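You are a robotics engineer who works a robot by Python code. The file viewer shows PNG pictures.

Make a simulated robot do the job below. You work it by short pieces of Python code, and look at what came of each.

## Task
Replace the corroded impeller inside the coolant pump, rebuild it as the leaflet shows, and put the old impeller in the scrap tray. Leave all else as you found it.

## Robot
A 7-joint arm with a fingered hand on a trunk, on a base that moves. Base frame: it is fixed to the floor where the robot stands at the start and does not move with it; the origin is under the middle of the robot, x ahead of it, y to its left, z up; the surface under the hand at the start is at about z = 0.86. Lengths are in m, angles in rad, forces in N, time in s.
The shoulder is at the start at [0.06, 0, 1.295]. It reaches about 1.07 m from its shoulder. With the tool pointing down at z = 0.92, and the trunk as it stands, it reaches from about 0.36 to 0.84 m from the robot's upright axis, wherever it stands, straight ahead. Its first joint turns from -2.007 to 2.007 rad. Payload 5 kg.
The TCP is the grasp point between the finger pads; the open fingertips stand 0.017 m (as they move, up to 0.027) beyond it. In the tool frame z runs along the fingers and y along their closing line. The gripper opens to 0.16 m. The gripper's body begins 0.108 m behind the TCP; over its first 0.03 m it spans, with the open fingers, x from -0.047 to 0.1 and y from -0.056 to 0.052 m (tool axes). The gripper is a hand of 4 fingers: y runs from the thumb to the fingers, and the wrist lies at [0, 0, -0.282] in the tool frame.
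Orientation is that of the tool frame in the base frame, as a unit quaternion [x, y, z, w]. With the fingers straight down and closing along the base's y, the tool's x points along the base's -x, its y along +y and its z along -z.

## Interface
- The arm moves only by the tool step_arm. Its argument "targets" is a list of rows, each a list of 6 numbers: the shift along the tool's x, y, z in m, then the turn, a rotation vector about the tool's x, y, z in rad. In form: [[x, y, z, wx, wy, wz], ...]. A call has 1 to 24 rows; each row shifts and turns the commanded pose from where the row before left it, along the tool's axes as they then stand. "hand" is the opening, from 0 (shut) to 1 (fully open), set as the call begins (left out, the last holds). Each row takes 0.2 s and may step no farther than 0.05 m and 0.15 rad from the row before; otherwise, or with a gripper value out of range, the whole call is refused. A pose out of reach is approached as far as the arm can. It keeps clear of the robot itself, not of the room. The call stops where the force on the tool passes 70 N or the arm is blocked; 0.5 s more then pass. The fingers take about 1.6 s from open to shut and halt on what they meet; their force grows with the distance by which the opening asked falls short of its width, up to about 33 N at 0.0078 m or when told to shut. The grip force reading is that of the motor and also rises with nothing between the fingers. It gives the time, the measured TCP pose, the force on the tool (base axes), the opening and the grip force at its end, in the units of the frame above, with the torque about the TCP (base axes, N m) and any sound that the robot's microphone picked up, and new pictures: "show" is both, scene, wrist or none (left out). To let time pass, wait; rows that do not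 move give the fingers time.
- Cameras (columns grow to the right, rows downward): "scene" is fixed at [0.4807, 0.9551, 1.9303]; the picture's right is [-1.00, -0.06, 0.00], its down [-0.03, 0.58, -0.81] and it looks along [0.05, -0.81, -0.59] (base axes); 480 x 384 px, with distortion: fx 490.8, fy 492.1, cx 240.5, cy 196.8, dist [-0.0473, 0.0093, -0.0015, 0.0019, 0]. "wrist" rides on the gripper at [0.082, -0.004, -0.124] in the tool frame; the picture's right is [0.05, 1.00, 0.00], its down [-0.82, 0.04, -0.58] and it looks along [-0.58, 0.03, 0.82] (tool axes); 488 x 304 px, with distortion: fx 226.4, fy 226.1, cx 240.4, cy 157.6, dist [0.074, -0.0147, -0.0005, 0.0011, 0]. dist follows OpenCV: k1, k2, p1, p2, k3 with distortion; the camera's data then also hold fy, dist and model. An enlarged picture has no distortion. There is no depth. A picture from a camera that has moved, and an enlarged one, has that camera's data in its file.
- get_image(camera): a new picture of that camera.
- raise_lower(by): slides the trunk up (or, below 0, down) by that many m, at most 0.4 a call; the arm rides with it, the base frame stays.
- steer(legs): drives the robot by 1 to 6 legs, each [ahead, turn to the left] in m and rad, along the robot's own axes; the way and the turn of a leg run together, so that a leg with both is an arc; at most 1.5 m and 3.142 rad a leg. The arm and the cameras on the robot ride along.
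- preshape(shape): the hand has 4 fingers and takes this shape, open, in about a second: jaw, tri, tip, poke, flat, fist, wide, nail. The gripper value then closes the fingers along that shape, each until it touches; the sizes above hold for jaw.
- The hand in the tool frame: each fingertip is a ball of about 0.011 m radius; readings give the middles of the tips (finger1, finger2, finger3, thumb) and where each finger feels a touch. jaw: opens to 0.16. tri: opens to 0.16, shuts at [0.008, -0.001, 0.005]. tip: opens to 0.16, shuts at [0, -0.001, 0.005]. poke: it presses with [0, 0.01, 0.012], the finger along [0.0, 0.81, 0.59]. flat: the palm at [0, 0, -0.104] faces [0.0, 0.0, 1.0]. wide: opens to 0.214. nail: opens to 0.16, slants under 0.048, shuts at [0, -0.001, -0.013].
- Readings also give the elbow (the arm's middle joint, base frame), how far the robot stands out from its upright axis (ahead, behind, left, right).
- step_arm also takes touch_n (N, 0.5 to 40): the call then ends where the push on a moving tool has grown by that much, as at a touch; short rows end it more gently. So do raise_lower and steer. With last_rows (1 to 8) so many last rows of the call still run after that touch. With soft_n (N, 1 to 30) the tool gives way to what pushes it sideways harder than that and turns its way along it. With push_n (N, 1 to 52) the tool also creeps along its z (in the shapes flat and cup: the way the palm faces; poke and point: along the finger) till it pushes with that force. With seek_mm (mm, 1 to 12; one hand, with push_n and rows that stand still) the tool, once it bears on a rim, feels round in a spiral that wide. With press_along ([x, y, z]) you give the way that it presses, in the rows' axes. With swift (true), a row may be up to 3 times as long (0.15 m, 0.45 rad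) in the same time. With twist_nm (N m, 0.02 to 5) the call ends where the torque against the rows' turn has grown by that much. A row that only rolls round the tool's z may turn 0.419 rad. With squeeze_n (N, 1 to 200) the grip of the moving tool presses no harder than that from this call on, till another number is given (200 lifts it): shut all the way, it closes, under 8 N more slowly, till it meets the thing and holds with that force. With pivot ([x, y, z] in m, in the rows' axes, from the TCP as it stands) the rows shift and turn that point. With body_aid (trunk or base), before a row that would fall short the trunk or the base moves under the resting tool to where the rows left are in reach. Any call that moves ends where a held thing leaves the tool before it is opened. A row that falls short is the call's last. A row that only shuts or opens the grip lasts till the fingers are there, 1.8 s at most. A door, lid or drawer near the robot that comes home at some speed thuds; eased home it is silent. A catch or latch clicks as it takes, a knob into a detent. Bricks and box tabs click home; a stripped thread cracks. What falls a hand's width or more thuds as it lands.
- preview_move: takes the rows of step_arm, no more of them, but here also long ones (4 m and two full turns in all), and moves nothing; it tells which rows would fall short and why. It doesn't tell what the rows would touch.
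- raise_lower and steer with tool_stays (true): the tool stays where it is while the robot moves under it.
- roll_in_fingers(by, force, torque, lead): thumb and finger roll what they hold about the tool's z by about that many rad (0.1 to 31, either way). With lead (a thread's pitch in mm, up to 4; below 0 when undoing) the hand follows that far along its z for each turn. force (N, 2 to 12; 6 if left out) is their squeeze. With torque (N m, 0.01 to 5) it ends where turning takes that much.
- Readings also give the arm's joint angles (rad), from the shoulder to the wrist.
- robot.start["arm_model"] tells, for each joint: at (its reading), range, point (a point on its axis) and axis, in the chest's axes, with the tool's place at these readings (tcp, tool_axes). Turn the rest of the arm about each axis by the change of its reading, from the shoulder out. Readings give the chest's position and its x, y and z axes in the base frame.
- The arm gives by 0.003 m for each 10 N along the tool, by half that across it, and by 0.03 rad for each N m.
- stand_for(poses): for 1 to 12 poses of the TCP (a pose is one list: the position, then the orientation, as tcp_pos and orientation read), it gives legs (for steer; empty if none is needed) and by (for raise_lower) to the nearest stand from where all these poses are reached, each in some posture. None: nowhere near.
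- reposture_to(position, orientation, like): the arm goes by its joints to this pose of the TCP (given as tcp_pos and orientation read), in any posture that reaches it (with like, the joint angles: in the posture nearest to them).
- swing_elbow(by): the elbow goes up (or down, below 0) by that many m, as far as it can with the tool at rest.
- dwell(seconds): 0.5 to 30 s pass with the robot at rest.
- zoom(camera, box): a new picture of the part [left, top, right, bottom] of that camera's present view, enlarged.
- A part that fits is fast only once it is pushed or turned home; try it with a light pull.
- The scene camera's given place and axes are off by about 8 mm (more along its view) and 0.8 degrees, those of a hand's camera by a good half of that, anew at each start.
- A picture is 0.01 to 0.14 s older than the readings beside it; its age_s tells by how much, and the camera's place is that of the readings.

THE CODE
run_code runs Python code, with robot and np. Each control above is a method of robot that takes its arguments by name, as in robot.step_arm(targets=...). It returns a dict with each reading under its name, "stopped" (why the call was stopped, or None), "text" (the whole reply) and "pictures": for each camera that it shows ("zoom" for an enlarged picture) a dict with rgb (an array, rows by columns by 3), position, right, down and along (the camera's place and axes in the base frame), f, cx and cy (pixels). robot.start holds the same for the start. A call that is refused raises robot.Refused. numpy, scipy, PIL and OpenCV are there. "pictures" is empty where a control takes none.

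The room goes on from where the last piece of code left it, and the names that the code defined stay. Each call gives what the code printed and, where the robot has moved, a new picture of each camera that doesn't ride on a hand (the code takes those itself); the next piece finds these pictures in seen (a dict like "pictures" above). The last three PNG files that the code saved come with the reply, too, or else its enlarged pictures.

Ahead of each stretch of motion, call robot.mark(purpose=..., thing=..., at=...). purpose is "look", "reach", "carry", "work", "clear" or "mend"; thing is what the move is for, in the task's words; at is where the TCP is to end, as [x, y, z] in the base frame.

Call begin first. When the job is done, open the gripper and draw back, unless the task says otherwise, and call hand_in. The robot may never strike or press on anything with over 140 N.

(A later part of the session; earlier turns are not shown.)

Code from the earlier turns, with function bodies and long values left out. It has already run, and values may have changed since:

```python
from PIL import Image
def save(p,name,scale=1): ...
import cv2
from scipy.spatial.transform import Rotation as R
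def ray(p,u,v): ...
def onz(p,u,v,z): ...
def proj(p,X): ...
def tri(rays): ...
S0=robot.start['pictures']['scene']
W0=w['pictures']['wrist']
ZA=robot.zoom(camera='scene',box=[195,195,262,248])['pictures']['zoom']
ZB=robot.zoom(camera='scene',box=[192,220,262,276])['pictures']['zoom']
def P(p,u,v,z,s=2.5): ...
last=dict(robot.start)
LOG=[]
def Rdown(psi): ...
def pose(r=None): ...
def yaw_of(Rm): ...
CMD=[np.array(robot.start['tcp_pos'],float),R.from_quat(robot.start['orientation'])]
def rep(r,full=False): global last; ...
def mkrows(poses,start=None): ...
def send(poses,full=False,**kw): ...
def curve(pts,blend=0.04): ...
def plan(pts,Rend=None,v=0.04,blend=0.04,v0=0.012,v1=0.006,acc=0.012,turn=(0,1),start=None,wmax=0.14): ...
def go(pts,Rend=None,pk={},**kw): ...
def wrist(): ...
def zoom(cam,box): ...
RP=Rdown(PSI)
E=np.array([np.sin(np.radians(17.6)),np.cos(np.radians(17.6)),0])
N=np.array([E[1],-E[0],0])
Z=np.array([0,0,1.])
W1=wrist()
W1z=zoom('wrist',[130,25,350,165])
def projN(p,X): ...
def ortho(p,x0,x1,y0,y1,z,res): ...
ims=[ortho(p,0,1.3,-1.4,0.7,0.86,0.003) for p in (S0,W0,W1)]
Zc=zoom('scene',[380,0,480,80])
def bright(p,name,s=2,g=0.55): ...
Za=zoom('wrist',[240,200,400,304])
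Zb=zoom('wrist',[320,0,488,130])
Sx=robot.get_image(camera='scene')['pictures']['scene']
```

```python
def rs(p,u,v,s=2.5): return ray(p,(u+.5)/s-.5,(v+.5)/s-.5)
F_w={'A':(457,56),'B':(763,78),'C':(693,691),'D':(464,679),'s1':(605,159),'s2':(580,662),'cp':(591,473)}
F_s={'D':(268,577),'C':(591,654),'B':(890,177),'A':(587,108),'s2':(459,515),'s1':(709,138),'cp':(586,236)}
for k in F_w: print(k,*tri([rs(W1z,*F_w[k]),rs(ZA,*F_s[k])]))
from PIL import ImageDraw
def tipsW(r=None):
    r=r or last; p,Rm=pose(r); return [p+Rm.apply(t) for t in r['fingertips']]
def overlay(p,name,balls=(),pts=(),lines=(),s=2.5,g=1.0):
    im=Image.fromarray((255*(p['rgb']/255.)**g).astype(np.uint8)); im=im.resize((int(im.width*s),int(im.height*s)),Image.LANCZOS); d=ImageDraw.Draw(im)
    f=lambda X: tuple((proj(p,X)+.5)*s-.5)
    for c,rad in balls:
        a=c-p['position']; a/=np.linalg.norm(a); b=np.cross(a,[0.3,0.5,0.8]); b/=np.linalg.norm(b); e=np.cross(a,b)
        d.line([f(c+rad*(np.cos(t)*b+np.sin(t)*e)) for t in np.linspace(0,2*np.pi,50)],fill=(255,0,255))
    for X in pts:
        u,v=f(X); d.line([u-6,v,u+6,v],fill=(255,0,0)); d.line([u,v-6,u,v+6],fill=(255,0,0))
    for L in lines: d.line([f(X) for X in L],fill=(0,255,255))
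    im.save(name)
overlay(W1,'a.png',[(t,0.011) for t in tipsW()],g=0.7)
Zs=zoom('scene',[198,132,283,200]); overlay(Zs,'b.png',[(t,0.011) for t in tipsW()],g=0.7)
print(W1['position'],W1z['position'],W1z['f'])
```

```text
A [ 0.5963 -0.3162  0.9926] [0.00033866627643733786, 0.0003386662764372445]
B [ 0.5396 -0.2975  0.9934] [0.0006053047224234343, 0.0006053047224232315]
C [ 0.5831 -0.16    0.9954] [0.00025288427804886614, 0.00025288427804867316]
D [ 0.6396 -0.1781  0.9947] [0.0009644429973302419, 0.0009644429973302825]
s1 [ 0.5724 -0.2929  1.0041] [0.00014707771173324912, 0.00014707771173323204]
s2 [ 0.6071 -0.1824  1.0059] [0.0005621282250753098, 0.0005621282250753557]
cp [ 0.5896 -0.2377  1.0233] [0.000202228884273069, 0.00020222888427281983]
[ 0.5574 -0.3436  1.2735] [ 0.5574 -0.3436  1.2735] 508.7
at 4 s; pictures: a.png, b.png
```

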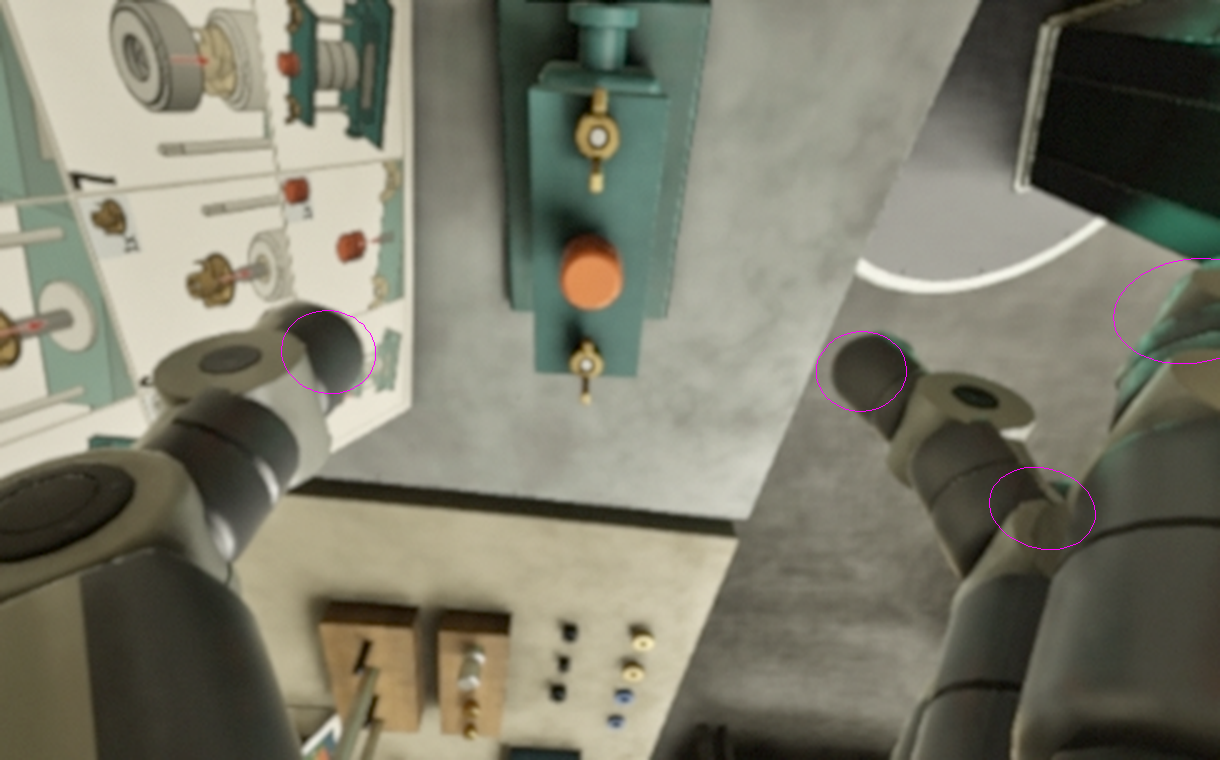

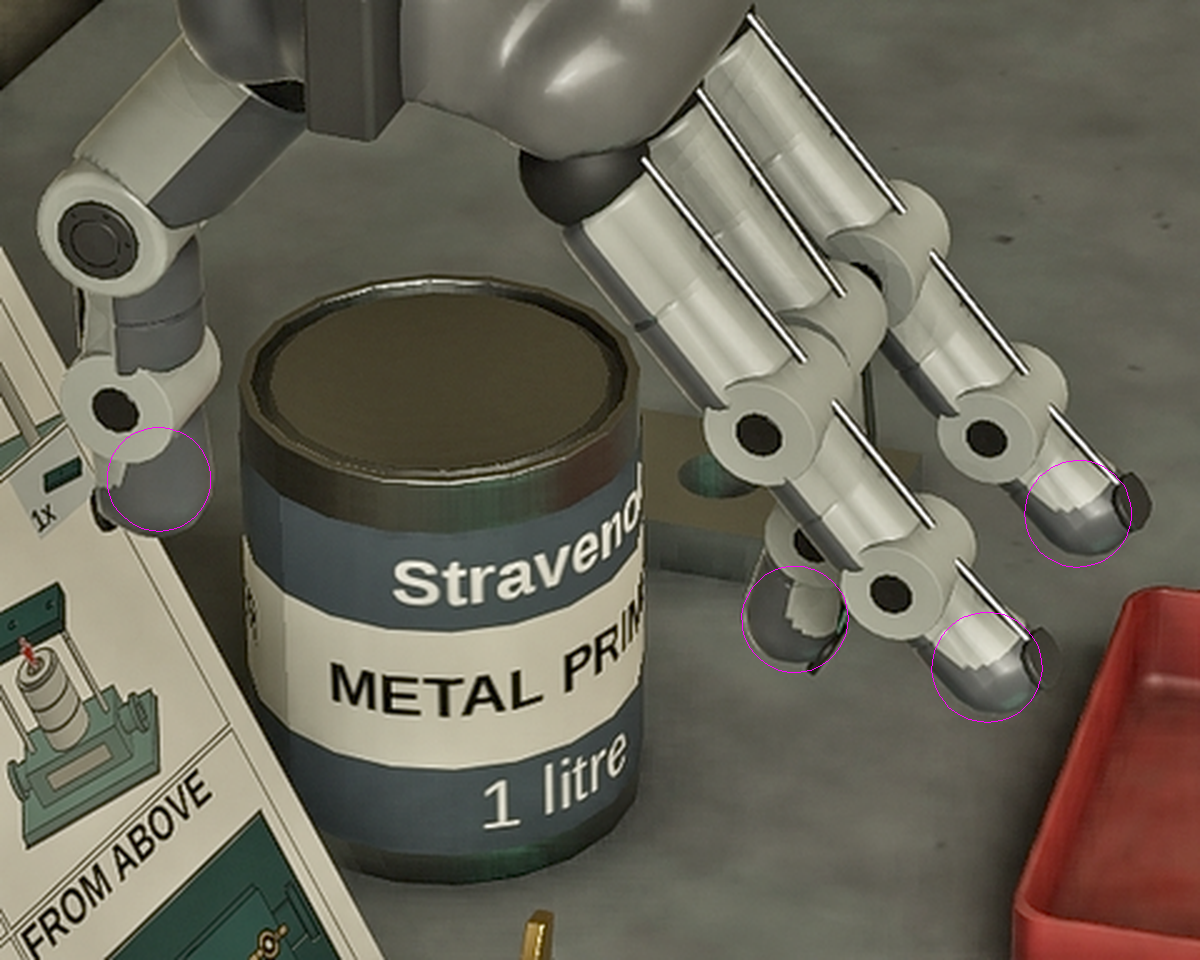

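```python
OBS=[]   # (camera, picture, feature, u, v)
def addobs(cam,p,d,s=2.5):
    for k,(u,v) in d.items(): OBS.append((cam,p,k,(u+.5)/s-.5,(v+.5)/s-.5))
addobs('w',W1z,F_w); addobs('s',ZA,F_s)
R1=dict(last); 
C0=np.array([0.5897,-0.2377,0.0])
r=go([C0+[0,0,1.10],C0+[0,0,1.055]],RP,hand=0.05/0.16,pk=dict(v=0.03))
print(r['fingertips'])
R2=dict(last)
W2=wrist(); W2z=zoom('wrist',[100,5,380,180]); overlay(W2,'a.png',[(t,0.011) for t in tipsW()],g=0.7); save(W2z,'b.png',2.5)
S2z=zoom('scene',[195,170,265,226]); overlay(S2z,'c.png',[(t,0.011) for t in tipsW()],g=0.7)
```

```text
t=5.5 p [ 0.5874 -0.2364  1.0517] yaw 72.4 tilt [-0.18 -0.14] F [0.0, -0.3, 0.6] M [-0.01, -0.06, 0.0] gap 0.0501 ff 0.1 j7 2.54  {"joints allow a turn about the tool's z of": [1.92, -6.283]}
[[0.0293, 0.1217, -0.0106], [0.0005, 0.0326, 0.0065], [-0.0299, 0.1205, -0.0113], [0.0002, -0.0399, 0.0033]]
at 6 s; pictures: scene, a.png, b.png, c.png
```

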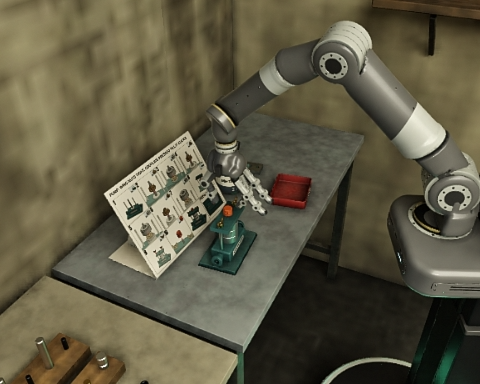

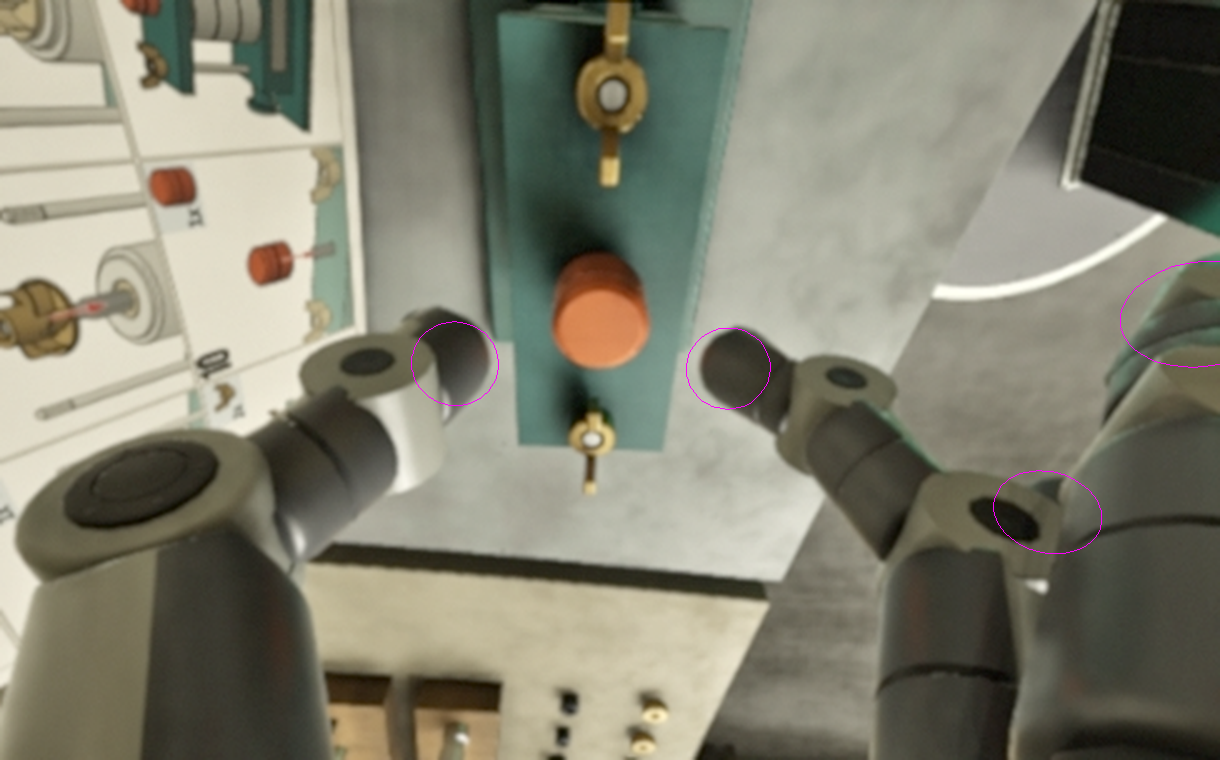

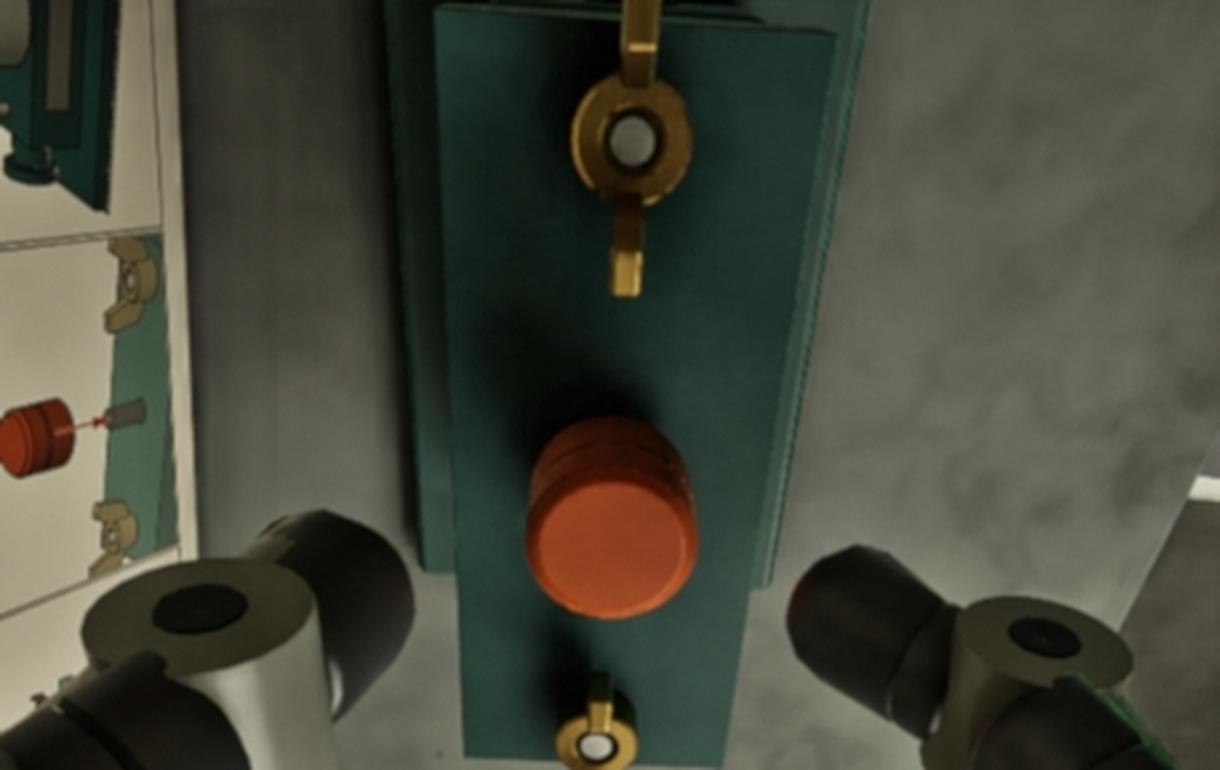

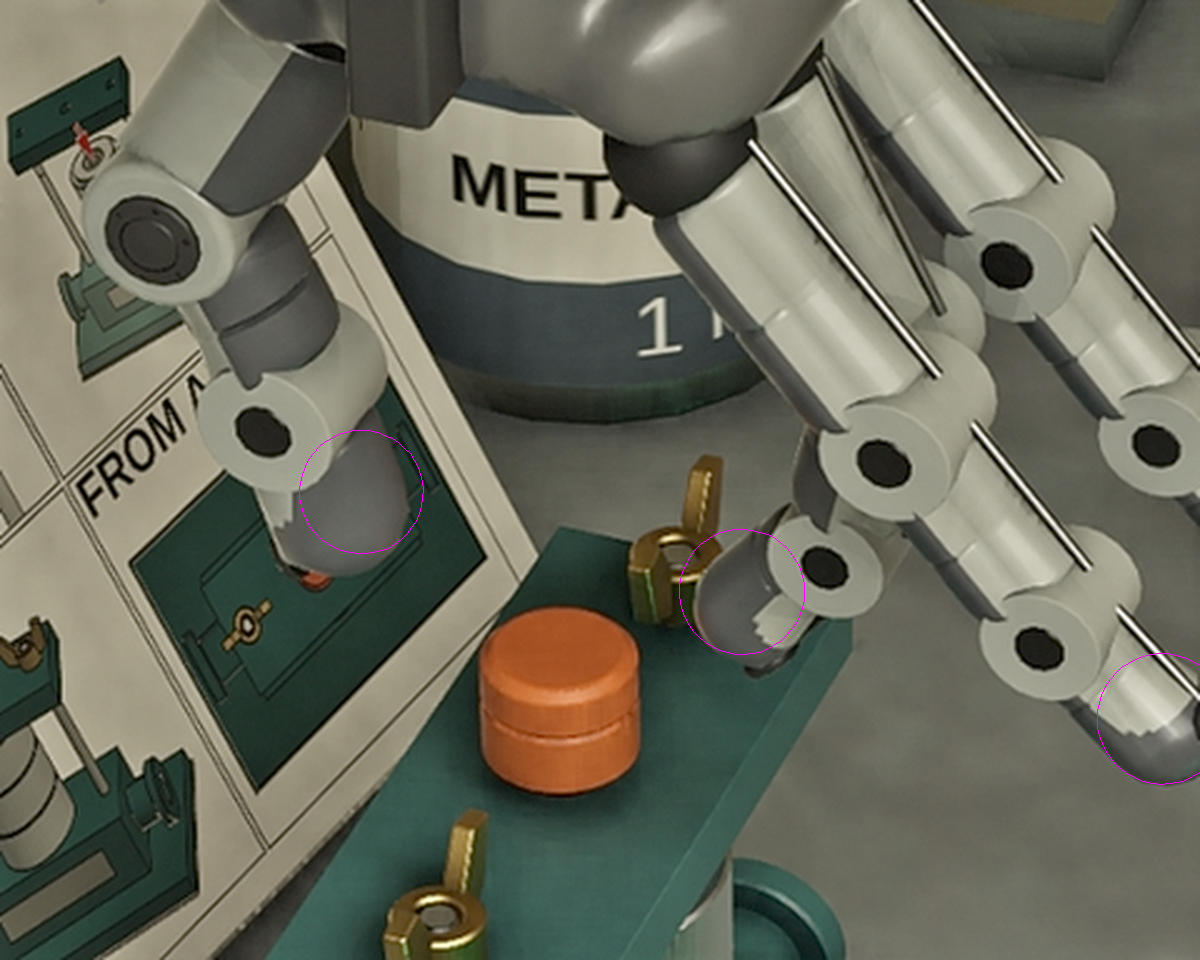

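```python
from scipy.optimize import least_squares
addobs('w',W2z,{'A':(435,11),'B':(836,36),'C':(722,768),'D':(464,756),'s1':(632,140),'s2':(596,746),'cp':(612,545)})
addobs('w',W1,{'tc':(748,519),'lc':(412,405),'k1':(644,644)}); addobs('w',W2,{'tc':(782,580),'lc':(366,330),'k1':(655,714)})
Zt=zoom('scene',[203,315,283,379]); Zl=zoom('scene',[130,240,210,304])
save(Zt,'a.png',2.5); save(Zl,'b.png',2.5)
def camM(p): 
    M=np.array([p['right'],p['down'],p['along']]).T; U,_,Vt=np.linalg.svd(M); return U@Vt
def corr(p,x):
    M=camM(p); q=dict(p); q['position']=p['position']+M@x[:3]; M2=M@R.from_rotvec(x[3:6]).as_matrix()
    q['right'],q['down'],q['along']=M2.T; return q
TIPOBS=[('s',Zs,tipsW(R1)[0],1080,505,2.5,.0015),('s',Zs,tipsW(R1)[2],987,664,2.5,.0015),('s',Zs,tipsW(R1)[1],797,614,2.5,.0015),('s',S2z,tipsW(R2)[2],1166,722,2.5,.0015),
 ('w',W1,tipsW(R1)[1],875,373,2.5,.002),('w',W1,tipsW(R1)[3],314,347,2.5,.003),('w',W2,tipsW(R2)[1],741,366,2.5,.002),('w',W2,tipsW(R2)[3],443,352,2.5,.003)]
CAL={'w':np.zeros(6),'s':np.zeros(6)}; PT={}
EXTRA=[]
def BA(verbose=True):
    names=sorted({o[2] for o in OBS}); names=[n for n in names if sum(o[2]==n for o in OBS)>1]
    X0=[tri([ray(o[1],o[3],o[4]) for o in OBS if o[2]==n])[0] for n in names]
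    obs=[o for o in OBS if o[2] in names]
    def res(x):
        c={'w':x[:6],'s':x[6:12]}; X=dict(zip(names,x[12:].reshape(-1,3))); out=[]
        for cam,p,k,u,v in obs:
            q=corr(p,c[cam]); d=(X[k]-q['position'])@q['along']
            sig=np.hypot(0.6,0.0003*q['f']/d)
            out+=list((proj(q,X[k])-[u,v])/sig)
        for cam,p,Xw,u,v,s,sg in TIPOBS:
            q=corr(p,c[cam]); d=(Xw-q['position'])@q['along']
            out+=list((proj(q,Xw)-[(u+.5)/s-.5,(v+.5)/s-.5])*d/q['f']/sg)
        for f in EXTRA: out+=list(np.atleast_1d(f(X)))
        out+=list(x[:3]/0.003)+list(x[3:6]/0.005)+list(x[6:9]/[.005,.005,.01])+list(x[9:12]/0.009)
        return np.array(out)
    s=least_squares(res,np.r_[np.zeros(12),np.ravel(X0)],loss='soft_l1',f_scale=2,x_scale=0.001)
    cov=np.linalg.inv(s.jac.T@s.jac); sd=np.sqrt(np.diag(cov))
    CAL['w'],CAL['s']=s.x[:6],s.x[6:12]; PT.update(zip(names,s.x[12:].reshape(-1,3)))
    if verbose:
        print('w',CAL['w'],sd[:6]);print('s',CAL['s'],sd[6:12]); print('rms',np.sqrt(np.mean(s.fun**2)))
        for i,n in enumerate(names): print(n,PT[n],sd[12+3*i:15+3*i])
    return s
EXTRA.append(lambda X:[(X[a][2]-X['A'][2])/0.0005 for a in 'BCD']+[(X['s1'][2]-X['s2'][2])/0.0005])
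s=BA()
```

```text
w [-0.0018 -0.      0.0065 -0.0025  0.0076  0.0018] [0.0009 0.0011 0.0013 0.0021 0.0024 0.0037]
s [ 0.0004  0.0017 -0.0027  0.0008 -0.0006  0.0011] [0.0042 0.0042 0.0075 0.003  0.0029 0.0049]
rms 6.743864051325447
A [ 0.5964 -0.3122  0.995 ] [0.0009 0.0012 0.0013]
B [ 0.5405 -0.2944  0.995 ] [0.0008 0.0012 0.0013]
C [ 0.5834 -0.1589  0.9952] [0.0009 0.0012 0.0013]
D [ 0.6393 -0.1767  0.9948] [0.001  0.0013 0.0013]
cp [ 0.5898 -0.2359  1.0239] [0.0009 0.0011 0.0012]
k1 [0.6754 0.3461 0.8504] [0.0043 0.0211 0.0113]
lc [ 0.4789 -0.4256  1.4081] [0.0047 0.0049 0.0081]
s1 [ 0.5727 -0.29    1.0057] [0.0008 0.0012 0.0013]
s2 [ 0.6072 -0.1811  1.0059] [0.0009 0.0012 0.0013]
tc [0.5193 0.1481 0.8474] [0.0025 0.0152 0.0115]
at 6 s; pictures: a.png, b.png
```

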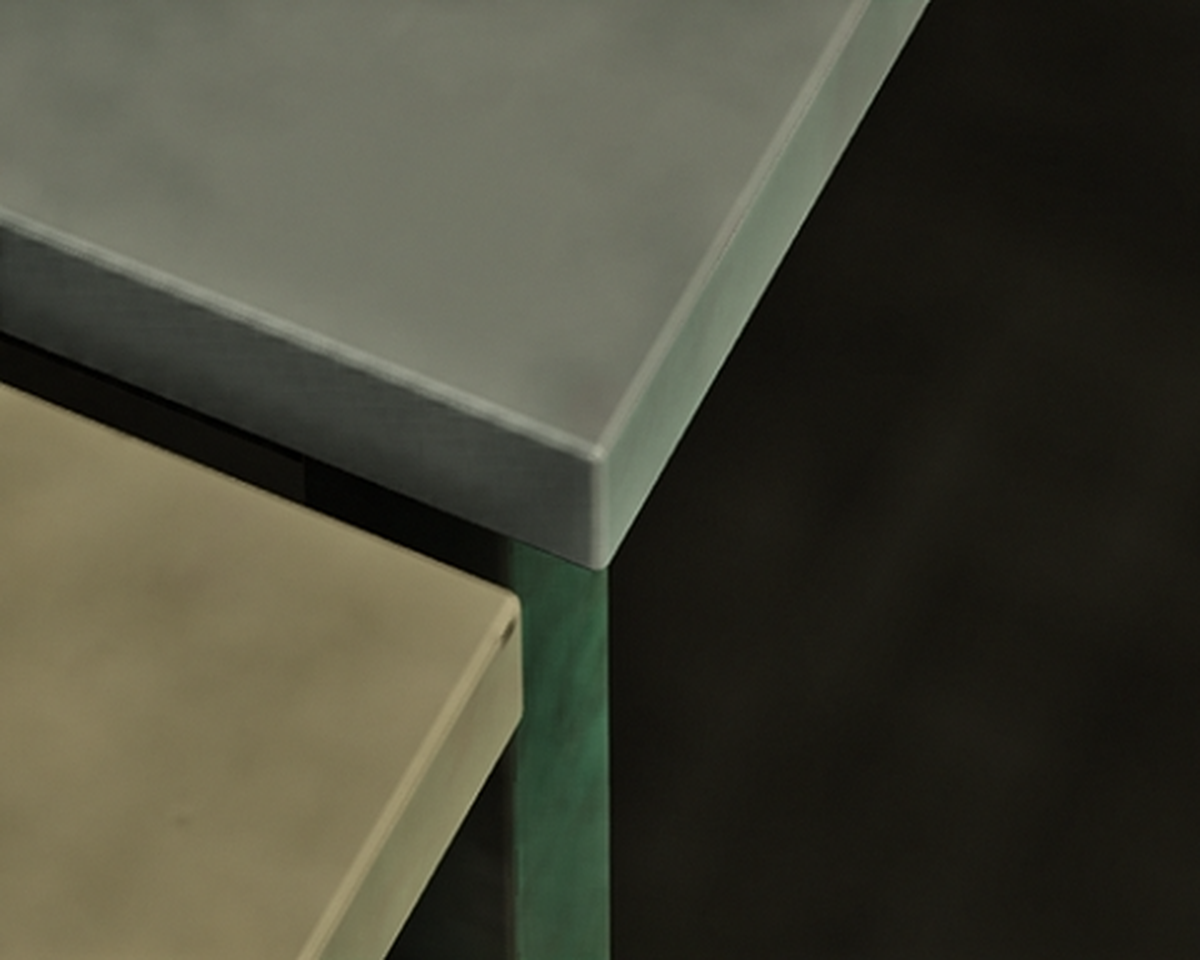

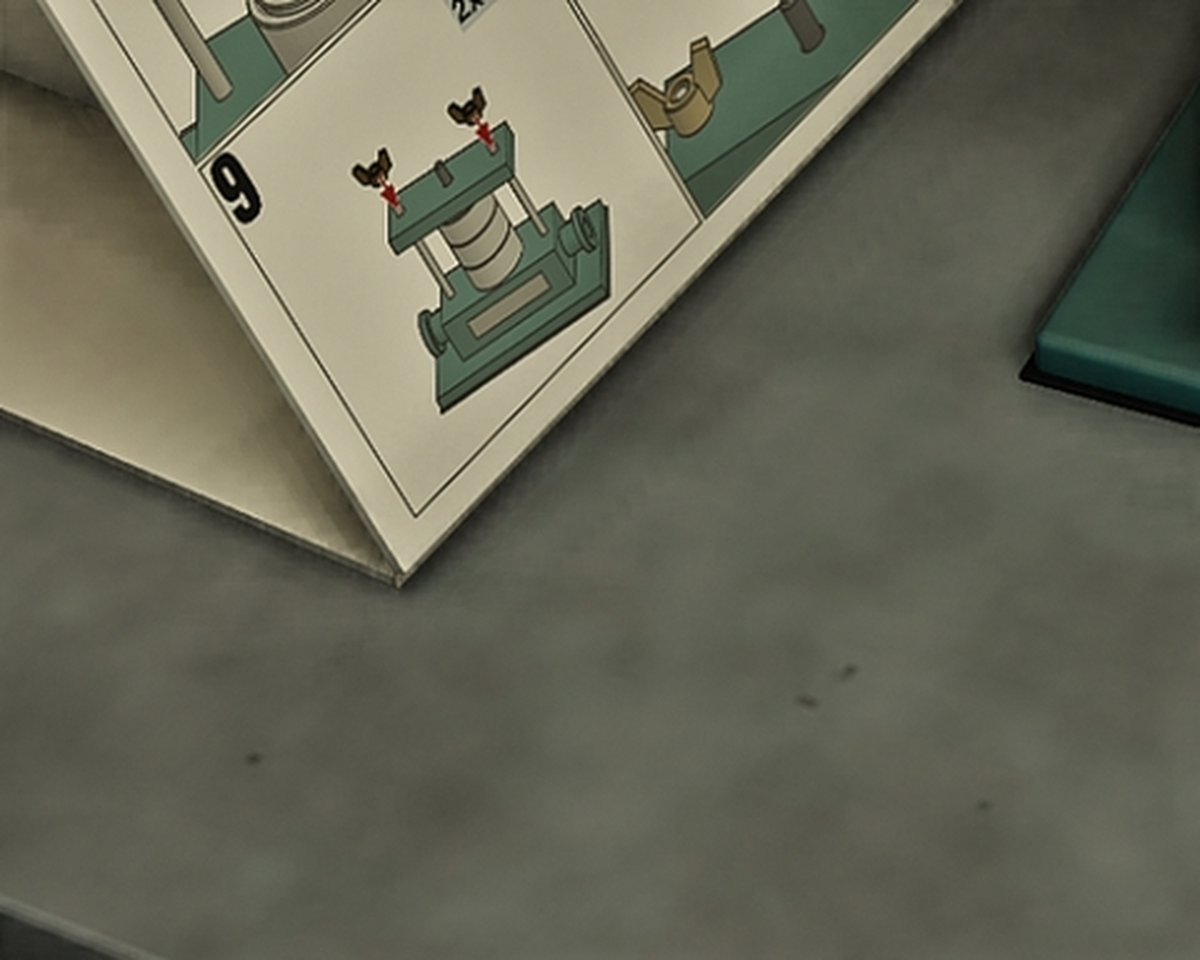

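```python
OBS[:]=[o for o in OBS if not(o[2]=='lc' and o[1] is W2)]
addobs('s',Zt,{'tc':(601,455)}); addobs('s',Zl,{'lc':(403,572)})
s=BA()
def cw(p): return corr(p,CAL['w'])
def cs(p): return corr(p,CAL['s'])
print([P(cs(ZB),u,v,0.856) for u,v in ((103,776),(741,948),(1122,245))])
print([P(cs(ZB),u,v,0.86) for u,v in ((103,776),(741,948),(1122,245))])
```

```text
w [-0.0012 -0.      0.007  -0.0018  0.0059  0.0013] [0.0009 0.0011 0.0013 0.0021 0.0023 0.0036]
s [ 0.0002  0.0009 -0.0038 -0.     -0.0005 -0.0025] [0.0041 0.0041 0.0074 0.0029 0.0029 0.0038]
rms 0.45583488792479104
A [ 0.5963 -0.312   0.9945] [0.0009 0.0012 0.0013]
B [ 0.5403 -0.2942  0.9946] [0.0008 0.0011 0.0013]
C [ 0.5832 -0.1587  0.9947] [0.0009 0.0012 0.0013]
D [ 0.6391 -0.1765  0.9942] [0.001  0.0013 0.0013]
cp [ 0.5897 -0.2357  1.0235] [0.0008 0.0011 0.0012]
k1 [0.6757 0.3455 0.8498] [0.0043 0.0211 0.0113]
lc [ 0.7975 -0.0879  0.8566] [0.0019 0.0021 0.0023]
s1 [ 0.5726 -0.2898  1.0053] [0.0008 0.0011 0.0013]
s2 [ 0.607  -0.1809  1.0054] [0.0009 0.0012 0.0012]
tc [0.5211 0.1396 0.853 ] [0.0017 0.0024 0.0021]
[array([ 0.6792, -0.1527,  0.856 ]), array([ 0.5594, -0.116 ,  0.856 ]), array([ 0.4974, -0.3147,  0.856 ])]
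[array([ 0.6784, -0.1486,  0.86  ]), array([ 0.5591, -0.112 ,  0.86  ]), array([ 0.4974, -0.3099,  0.86  ])]
at 6 s; pictures: none, as the robot has not moved
```

```python
C=np.array([0.5898,-0.2355,0.0]); ZT=0.854
def EN(e,n,z): return C+e*E+n*N+z*Z
def toEN(p): d=np.array(p)-C; return np.array([d@E,d@N,d[2]])
def sync(): CMD[0],CMD[1]=pose()
def rep(r,full=False):
    global last
    last=r; LOG.append({k:v for k,v in r.items() if k!='pictures'})
    if full: print(r['text']); return r
    p,Rm=pose(r); zt=Rm.as_matrix()[:,2]
    known={'stopped','text','clock','tcp_pos','orientation','ft_force','moment','finger_gap','finger_force','shape','fingertips','joint angles','elbow','trunk travel left (down, up)','robot x, y, heading','stands out','chest position','chest axes','pictures',"joints allow a turn about the tool's z of"}
    Fw=np.array(r['ft_force']); t=r['fingertips']
    print('t=%.1f'%r['clock'],'enz',toEN(p),'yaw %.1f'%np.degrees(yaw_of(Rm)),'tilt',np.degrees([zt@E,zt@N]).round(2),'F',np.array([Fw@E,Fw@N,Fw[2]]).round(1),'M',r['moment'],'gap',r['finger_gap'],'ff',r['finger_force'],'tips',t[1],t[3],'j7 %.2f'%r['joint angles'][6],'STOP:'+str(r['stopped']) if r['stopped'] else '',{k:v for k,v in r.items() if k not in known})
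    return r
def grip(w,n=1,**kw):
    return rep(robot.step_arm(targets=[[0]*6]*n,hand=float(np.clip(w/0.16,0,1)),**kw))
sync()
r=go([EN(0,-0.002,1.017)],RP,pk=dict(v=0.015,v0=0.008,v1=0.004))
r=grip(0); print(r['text'])
Wg=zoom('wrist',[160,90,320,190]); save(Wg,'a.png',2)
Sg=zoom('scene',[200,185,260,233]); save(Sg,'b.png',2)
```

```text
t=6.6 enz [ 0.0003 -0.0025  1.0189] yaw 72.4 tilt [-0.18 -0.14] F [ 0.1  0.8 -0.9] M [0.01, 0.01, 0.0] gap 0.049 ff 0.0 tips [0.0003, 0.0351, 0.0065] [0.0002, -0.0381, 0.0048] j7 2.55  {}
t=8.5 enz [ 0.0013 -0.0006  1.0181] yaw 72.4 tilt [-0.18 -0.14] F [ 1.8  0.5 -0.7] M [0.03, 0.05, 0.03] gap 0.0221 ff 29.5 tips [-0.0005, 0.0199, 0.0058] [0.0003, -0.0238, 0.0031] j7 2.55  {'mean force': [0.46, 0.3, -0.04], 'touch': [None, [0.0021, 0.0134, 0.0059], None, [0.0007, -0.0156, 0.0038]]}
clock: 8.5
tcp_pos: [0.5896, -0.2341, 1.0181]
orientation: [-0.591, 0.807, 0.0, -0.002]
ft_force: [1.0, 1.6, -0.7]
mean force: [0.46, 0.3, -0.04]
moment: [0.03, 0.05, 0.03]
finger_gap: 0.0221
finger_force: 29.5
shape: tip
fingertips: [[0.0301, 0.1097, -0.0034], [-0.0005, 0.0199, 0.0058], [-0.0299, 0.1105, -0.0028], [0.0003, -0.0238, 0.0031]]
touch: [-, [0.0021, 0.0134, 0.0059], -, [0.0007, -0.0156, 0.0038]]
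joint angles: [0.159, 0.744, -0.347, 1.681, 0.093, 0.908, 2.548]
elbow: [0.3447, -0.0571, 1.5547]
joints allow a turn about the tool's z of: [1.745, -6.283]
trunk travel left (down, up): [-0.904, 0.086]
robot x, y, heading: [-0.0008, -0.0032, 0.001]
stands out: [0.67, 0.302, 0.345, 0.345]
chest position: [0.0015, -0.0005, 1.294]
chest axes: [[1.0, 0.0002, -0.0003], [-0.0002, 1.0, -0.0001], [0.0003, 0.0001, 1.0]]
at 8 s; pictures: scene, a.png, b.png
```

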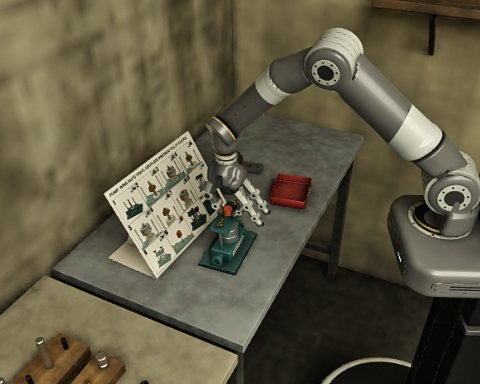

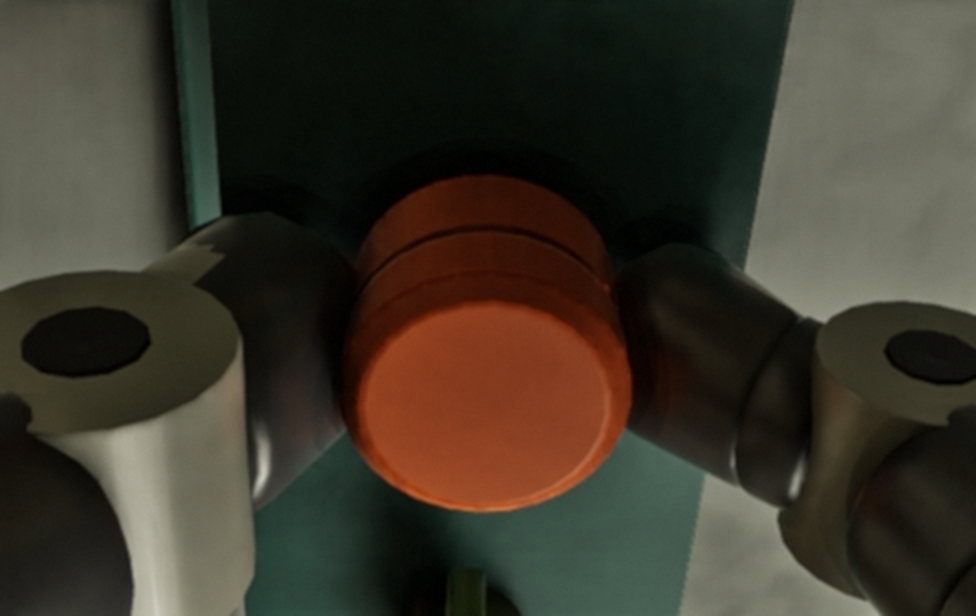

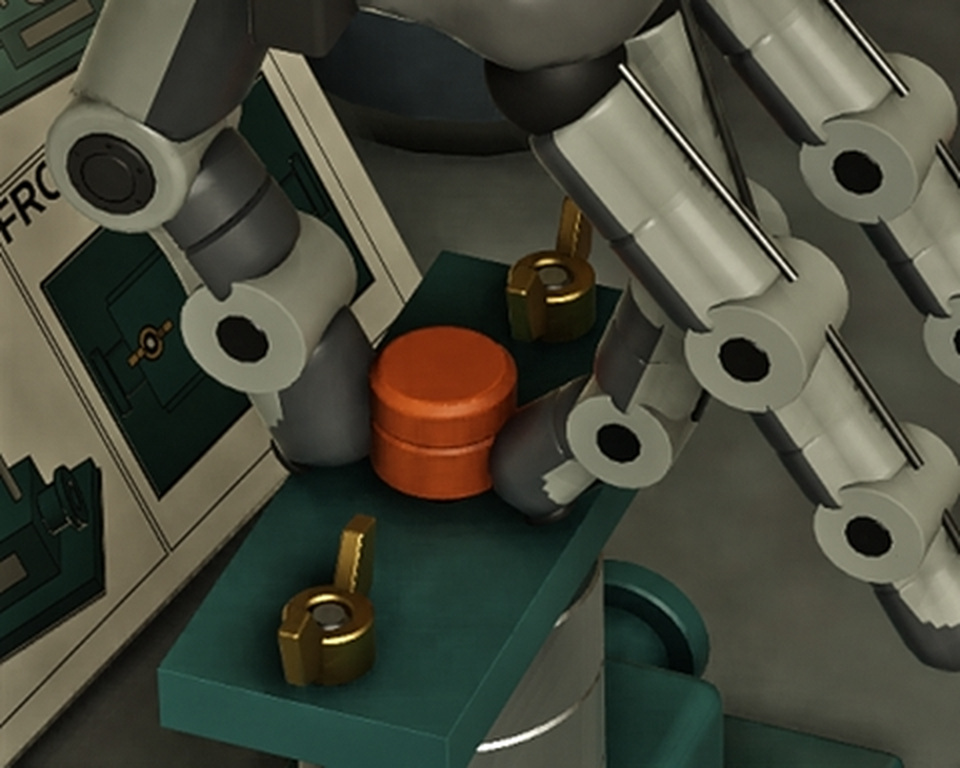

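```python
def rep(r,full=False):
    global last
    last=r; LOG.append({k:v for k,v in r.items() if k!='pictures'})
    if full: print(r['text']); return r
    p,Rm=pose(r); zt=Rm.as_matrix()[:,2]
    known={'stopped','text','clock','tcp_pos','orientation','ft_force','moment','finger_gap','finger_force','shape','fingertips','joint angles','elbow','trunk travel left (down, up)','robot x, y, heading','stands out','chest position','chest axes','pictures',"joints allow a turn about the tool's z of"}
    Fw=np.array(r.get('mean force',r['ft_force'])); t=r['fingertips']
    print('t=%.1f'%r['clock'],'enz',toEN(p),'yaw %.1f'%np.degrees(yaw_of(Rm)),'tilt',np.degrees([zt@E,zt@N]).round(2),'F',np.array([Fw@E,Fw@N,Fw[2]]).round(1),'M',r['moment'],'gap',r['finger_gap'],'ff',r['finger_force'],'tips',t[1],t[3],'j7 %.2f'%r['joint angles'][6],'STOP:'+str(r['stopped']) if r['stopped'] else '',{k:v for k,v in r.items() if k not in known and k!='mean force'})
    ks=('clock','tcp_pos','orientation','ft_force','mean force','moment','finger_','shape','fingertips','touch','joint','elbow','trunk travel','robot x','stands out','chest ')
    for ln in r['text'].split('\n'):
        if ln.strip() and not ln.startswith(ks): print('   >>',ln)
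    return r
G_cp=dict(last); Wcp0=wrist()
robot.mark(purpose='work',thing='coupling',at=list(EN(0,-0.002,1.05)))
p0=CMD[0].copy()
r=send([(p0+Z*d,RP) for d in np.cumsum([0.002]*4+[0.003]*4+[0.005]*3)])
Wg=zoom('wrist',[160,90,320,190]); save(Wg,'a.png',2)
Sg=zoom('scene',[200,180,260,228]); save(Sg,'b.png',2)
```

```text
t=11.1 enz [ 0.0001 -0.0012  1.0544] yaw 72.4 tilt [-0.25 -0.04] F [-0.4  0.2 -0.3] M [0.0, 0.02, 0.0] gap 0.0217 ff 15.4 tips [-0.0005, 0.0199, 0.0058] [-0.0003, -0.0254, 0.0046] j7 2.56  {'touch': [None, [0.0028, 0.0142, 0.006], None, [0.0019, -0.0146, 0.0042]], 'heard': 'pop'}
   >> heard: pop
at 11 s; pictures: scene, a.png, b.png
```

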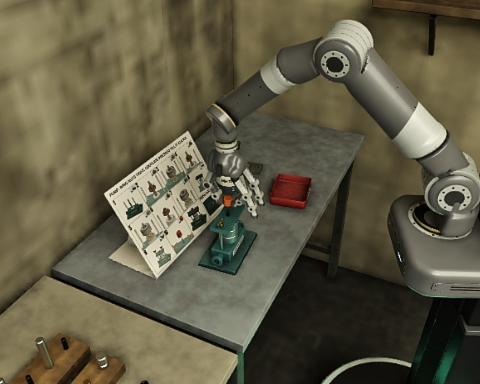

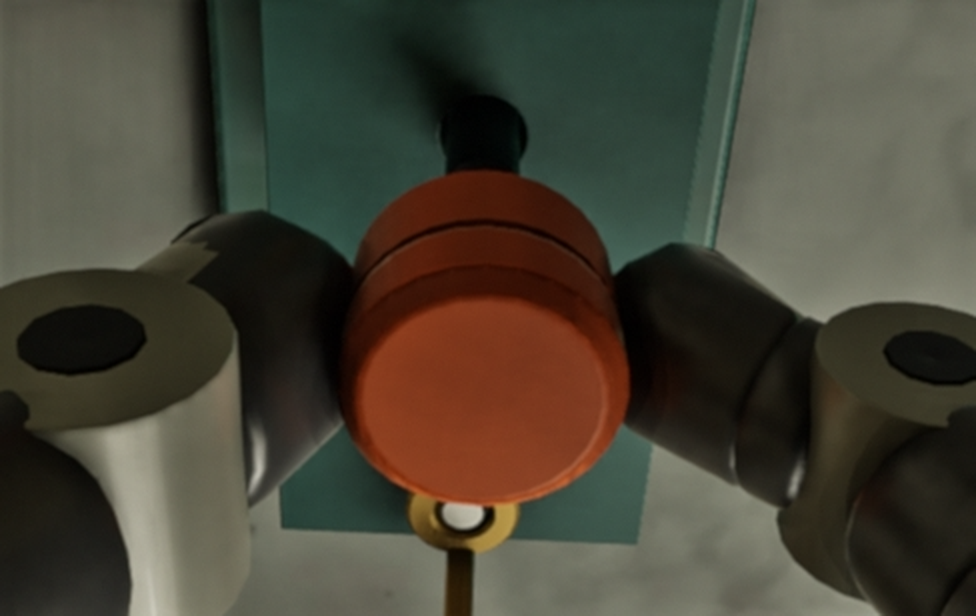

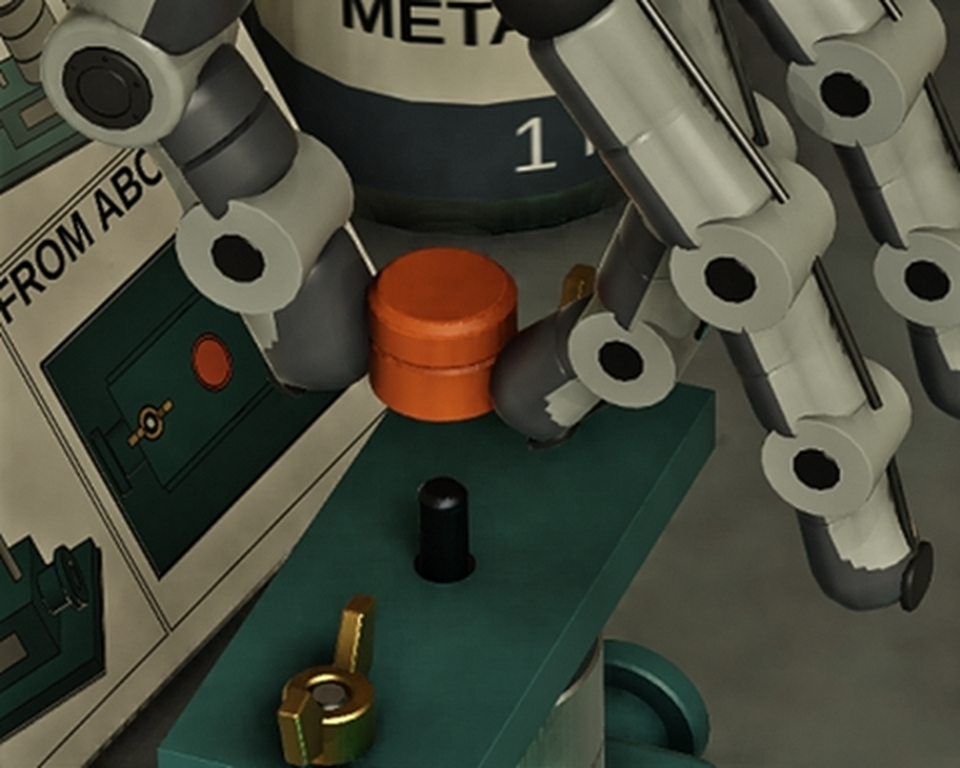

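```python
print(last['fingertips'])
def circ(c,rad,n=60): return [np.array(c)+rad*(np.cos(t)*E+np.sin(t)*N) for t in np.linspace(0,2*np.pi,n)]
def zfit(p,u,v,xy,s=2.5):
    o,d=rs(p,u,v,s); t=((np.array(xy[:2])-o[:2])@d[:2])/(d[:2]@d[:2]); return (o+t*d)[2]
q=cs(ZA); toc=(q['position']-C)*[1,1,0]; toc/=np.linalg.norm(toc)
dist=(EN(0,0,1.01)-q['position'])@q['along']; mm=dist/q['f']/2.5
print('coupling dia',(669-504)*mm,'casing dia',(767-427)*mm*1.02,'boss',(511-408)*mm*.97)
print('coupling bottom',zfit(q,587,387,C+toc*0.0142),'groove',zfit(q,586,329,C+toc*0.0142))
s2=EN(0.057,0,0)
print('boss bottom',zfit(q,462,597,s2+toc*0.0087),'boss top',zfit(q,458,547,s2+toc*0.0087))
print('plate bottom',zfit(q,593,717,PT['C']),'casing seams',[zfit(q,598,v,C+toc*0.03) for v in (669,776,879)])
print('wing tip',tri([rs(q,494,408),rs(cw(W2z),599,703)]),tri([rs(q,740,37),rs(cw(W1z),612,58)]),tri([rs(q,670,152),rs(cw(W2z),626,296)]))
qs=cs(Sg); print('shaft top',zfit(qs,443,490,C,2))
Nz=zoom('scene',[216,212,234,230]); save(Nz,'a.png',2)
Nw=zoom('wrist',[190,0,310,75]); save(Nw,'b.png',2)
```

```text
[[0.0301, 0.0941, 0.0058], [-0.0005, 0.0199, 0.0058], [-0.0297, 0.0934, 0.0059], [-0.0003, -0.0254, 0.0046]]
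coupling dia 0.028413128589991128 casing dia 0.05971923027278135 boss 0.01720457986318796
coupling bottom 1.001902621446927 groove 1.014472144328295
boss bottom 0.994612407713184 boss top 1.0054160206527993
plate bottom 0.9812084914959617 casing seams [np.float64(0.952195922659949), np.float64(0.9278439428263576), np.float64(0.903967174781142)]
wing tip (array([ 0.602 , -0.1984,  1.0146]), [0.0004096816995629268, 0.000409681699562637]) (array([ 0.5676, -0.3074,  1.0148]), [0.0005754343578122871, 0.0005754343578121969]) (array([ 0.5781, -0.2714,  1.0155]), [4.686987559075163e-05, 4.686987559087162e-05])
shaft top 1.0127281904421477
at 11 s; pictures: a.png, b.png
```

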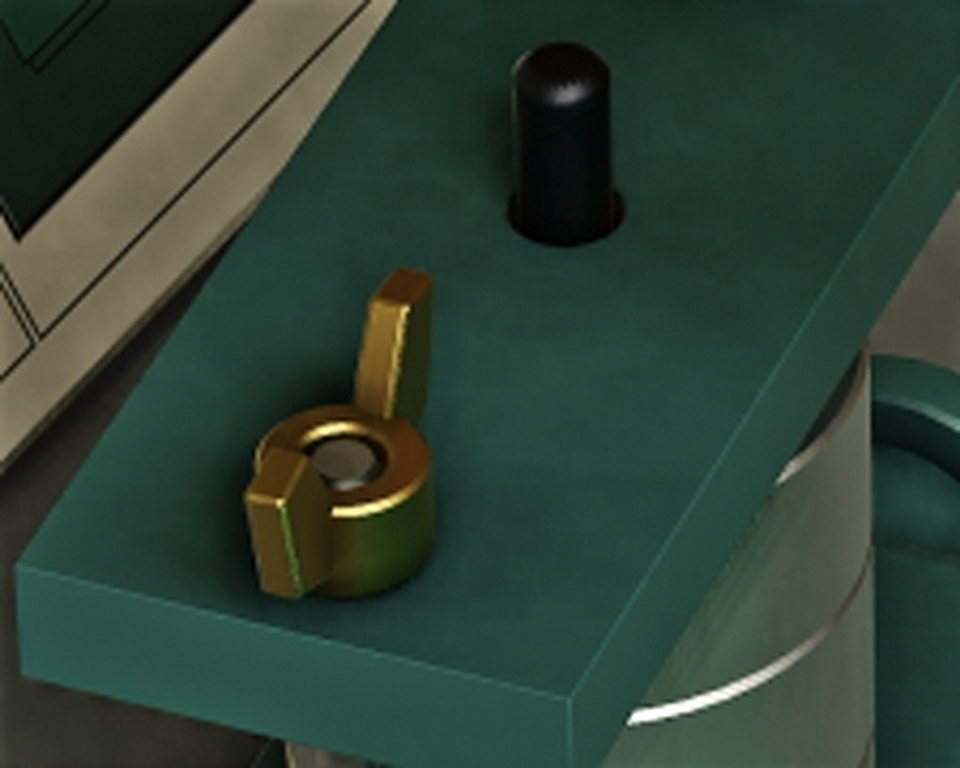

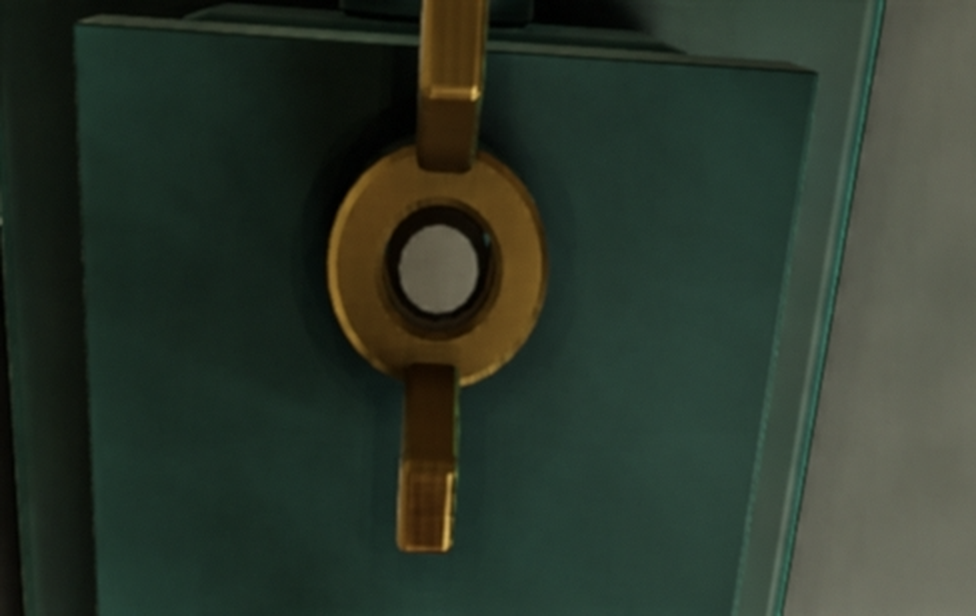

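```python
def down_touch(dmax,step=0.002,touch=2.0,**kw):
    n=int(np.ceil(dmax/step)); p0,R0=CMD[0].copy(),CMD[1]
    return send([(p0-Z*step*(i+1),R0) for i in range(n)],touch_n=touch,**kw)
PK={'cp':EN(0.26,-0.125,0)}
robot.mark(purpose='carry',thing='coupling',at=list(PK['cp']+Z*(ZT+0.017)))
r=go([EN(0.13,-0.07,1.065),PK['cp']+Z*0.98,PK['cp']+Z*(ZT+0.026)],RP,pk=dict(blend=0.08))
r=down_touch(0.016)
print(r['fingertips'])
Wg=zoom('wrist',[160,90,320,190]); save(Wg,'a.png',2)
def szoom(X,half=30):
    u,v=proj(cs(S0),X); return zoom('scene',[max(0,u-half),max(0,v-half*.8),min(480,u+half),min(384,v+half*.8)])
Sg=szoom(pose()[0]); save(Sg,'b.png',2)
```

```text
t=14.0 enz [ 0.2591 -0.125   0.8827] yaw 72.6 tilt [ 0.23 -0.12] F [ 0.1  0.6 -0.5] M [0.0, 0.0, 0.0] gap 0.0222 ff 14.8 tips [-0.0005, 0.0199, 0.0058] [0.0009, -0.0232, 0.0032] j7 2.67  {'touch': [None, [0.0025, 0.0133, 0.0057], None, [0.0025, -0.0156, 0.004]]}
t=15.2 enz [ 0.2617 -0.1242  0.8786] yaw 72.5 tilt [ 0.32 -0.05] F [0.2 0.7 0.4] M [-0.02, -0.03, 0.0] gap 0.022 ff 16.1 tips [-0.0005, 0.0199, 0.0058] [0.0006, -0.0241, 0.0042] j7 2.66 STOP:stopped in row 4: the force on the tool changed by as much as was asked; the commanded pose now lies on the row's line, as far along as the tool got {'touch': [None, [0.0034, 0.0127, 0.0063], None, [0.0031, -0.0165, 0.0052]], 'stopped in row 4': "the force on the tool changed by as much as was asked; the commanded pose now lies on the row's line, as far along as the tool got"}
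   >> stopped in row 4: the force on the tool changed by as much as was asked; the commanded pose now lies on the row's line, as far along as the tool got
[[0.0303, 0.0943, 0.0059], [-0.0005, 0.0199, 0.0058], [-0.0301, 0.0945, 0.0049], [0.0006, -0.0241, 0.0042]]
at 15 s; pictures: scene, a.png, b.png
```

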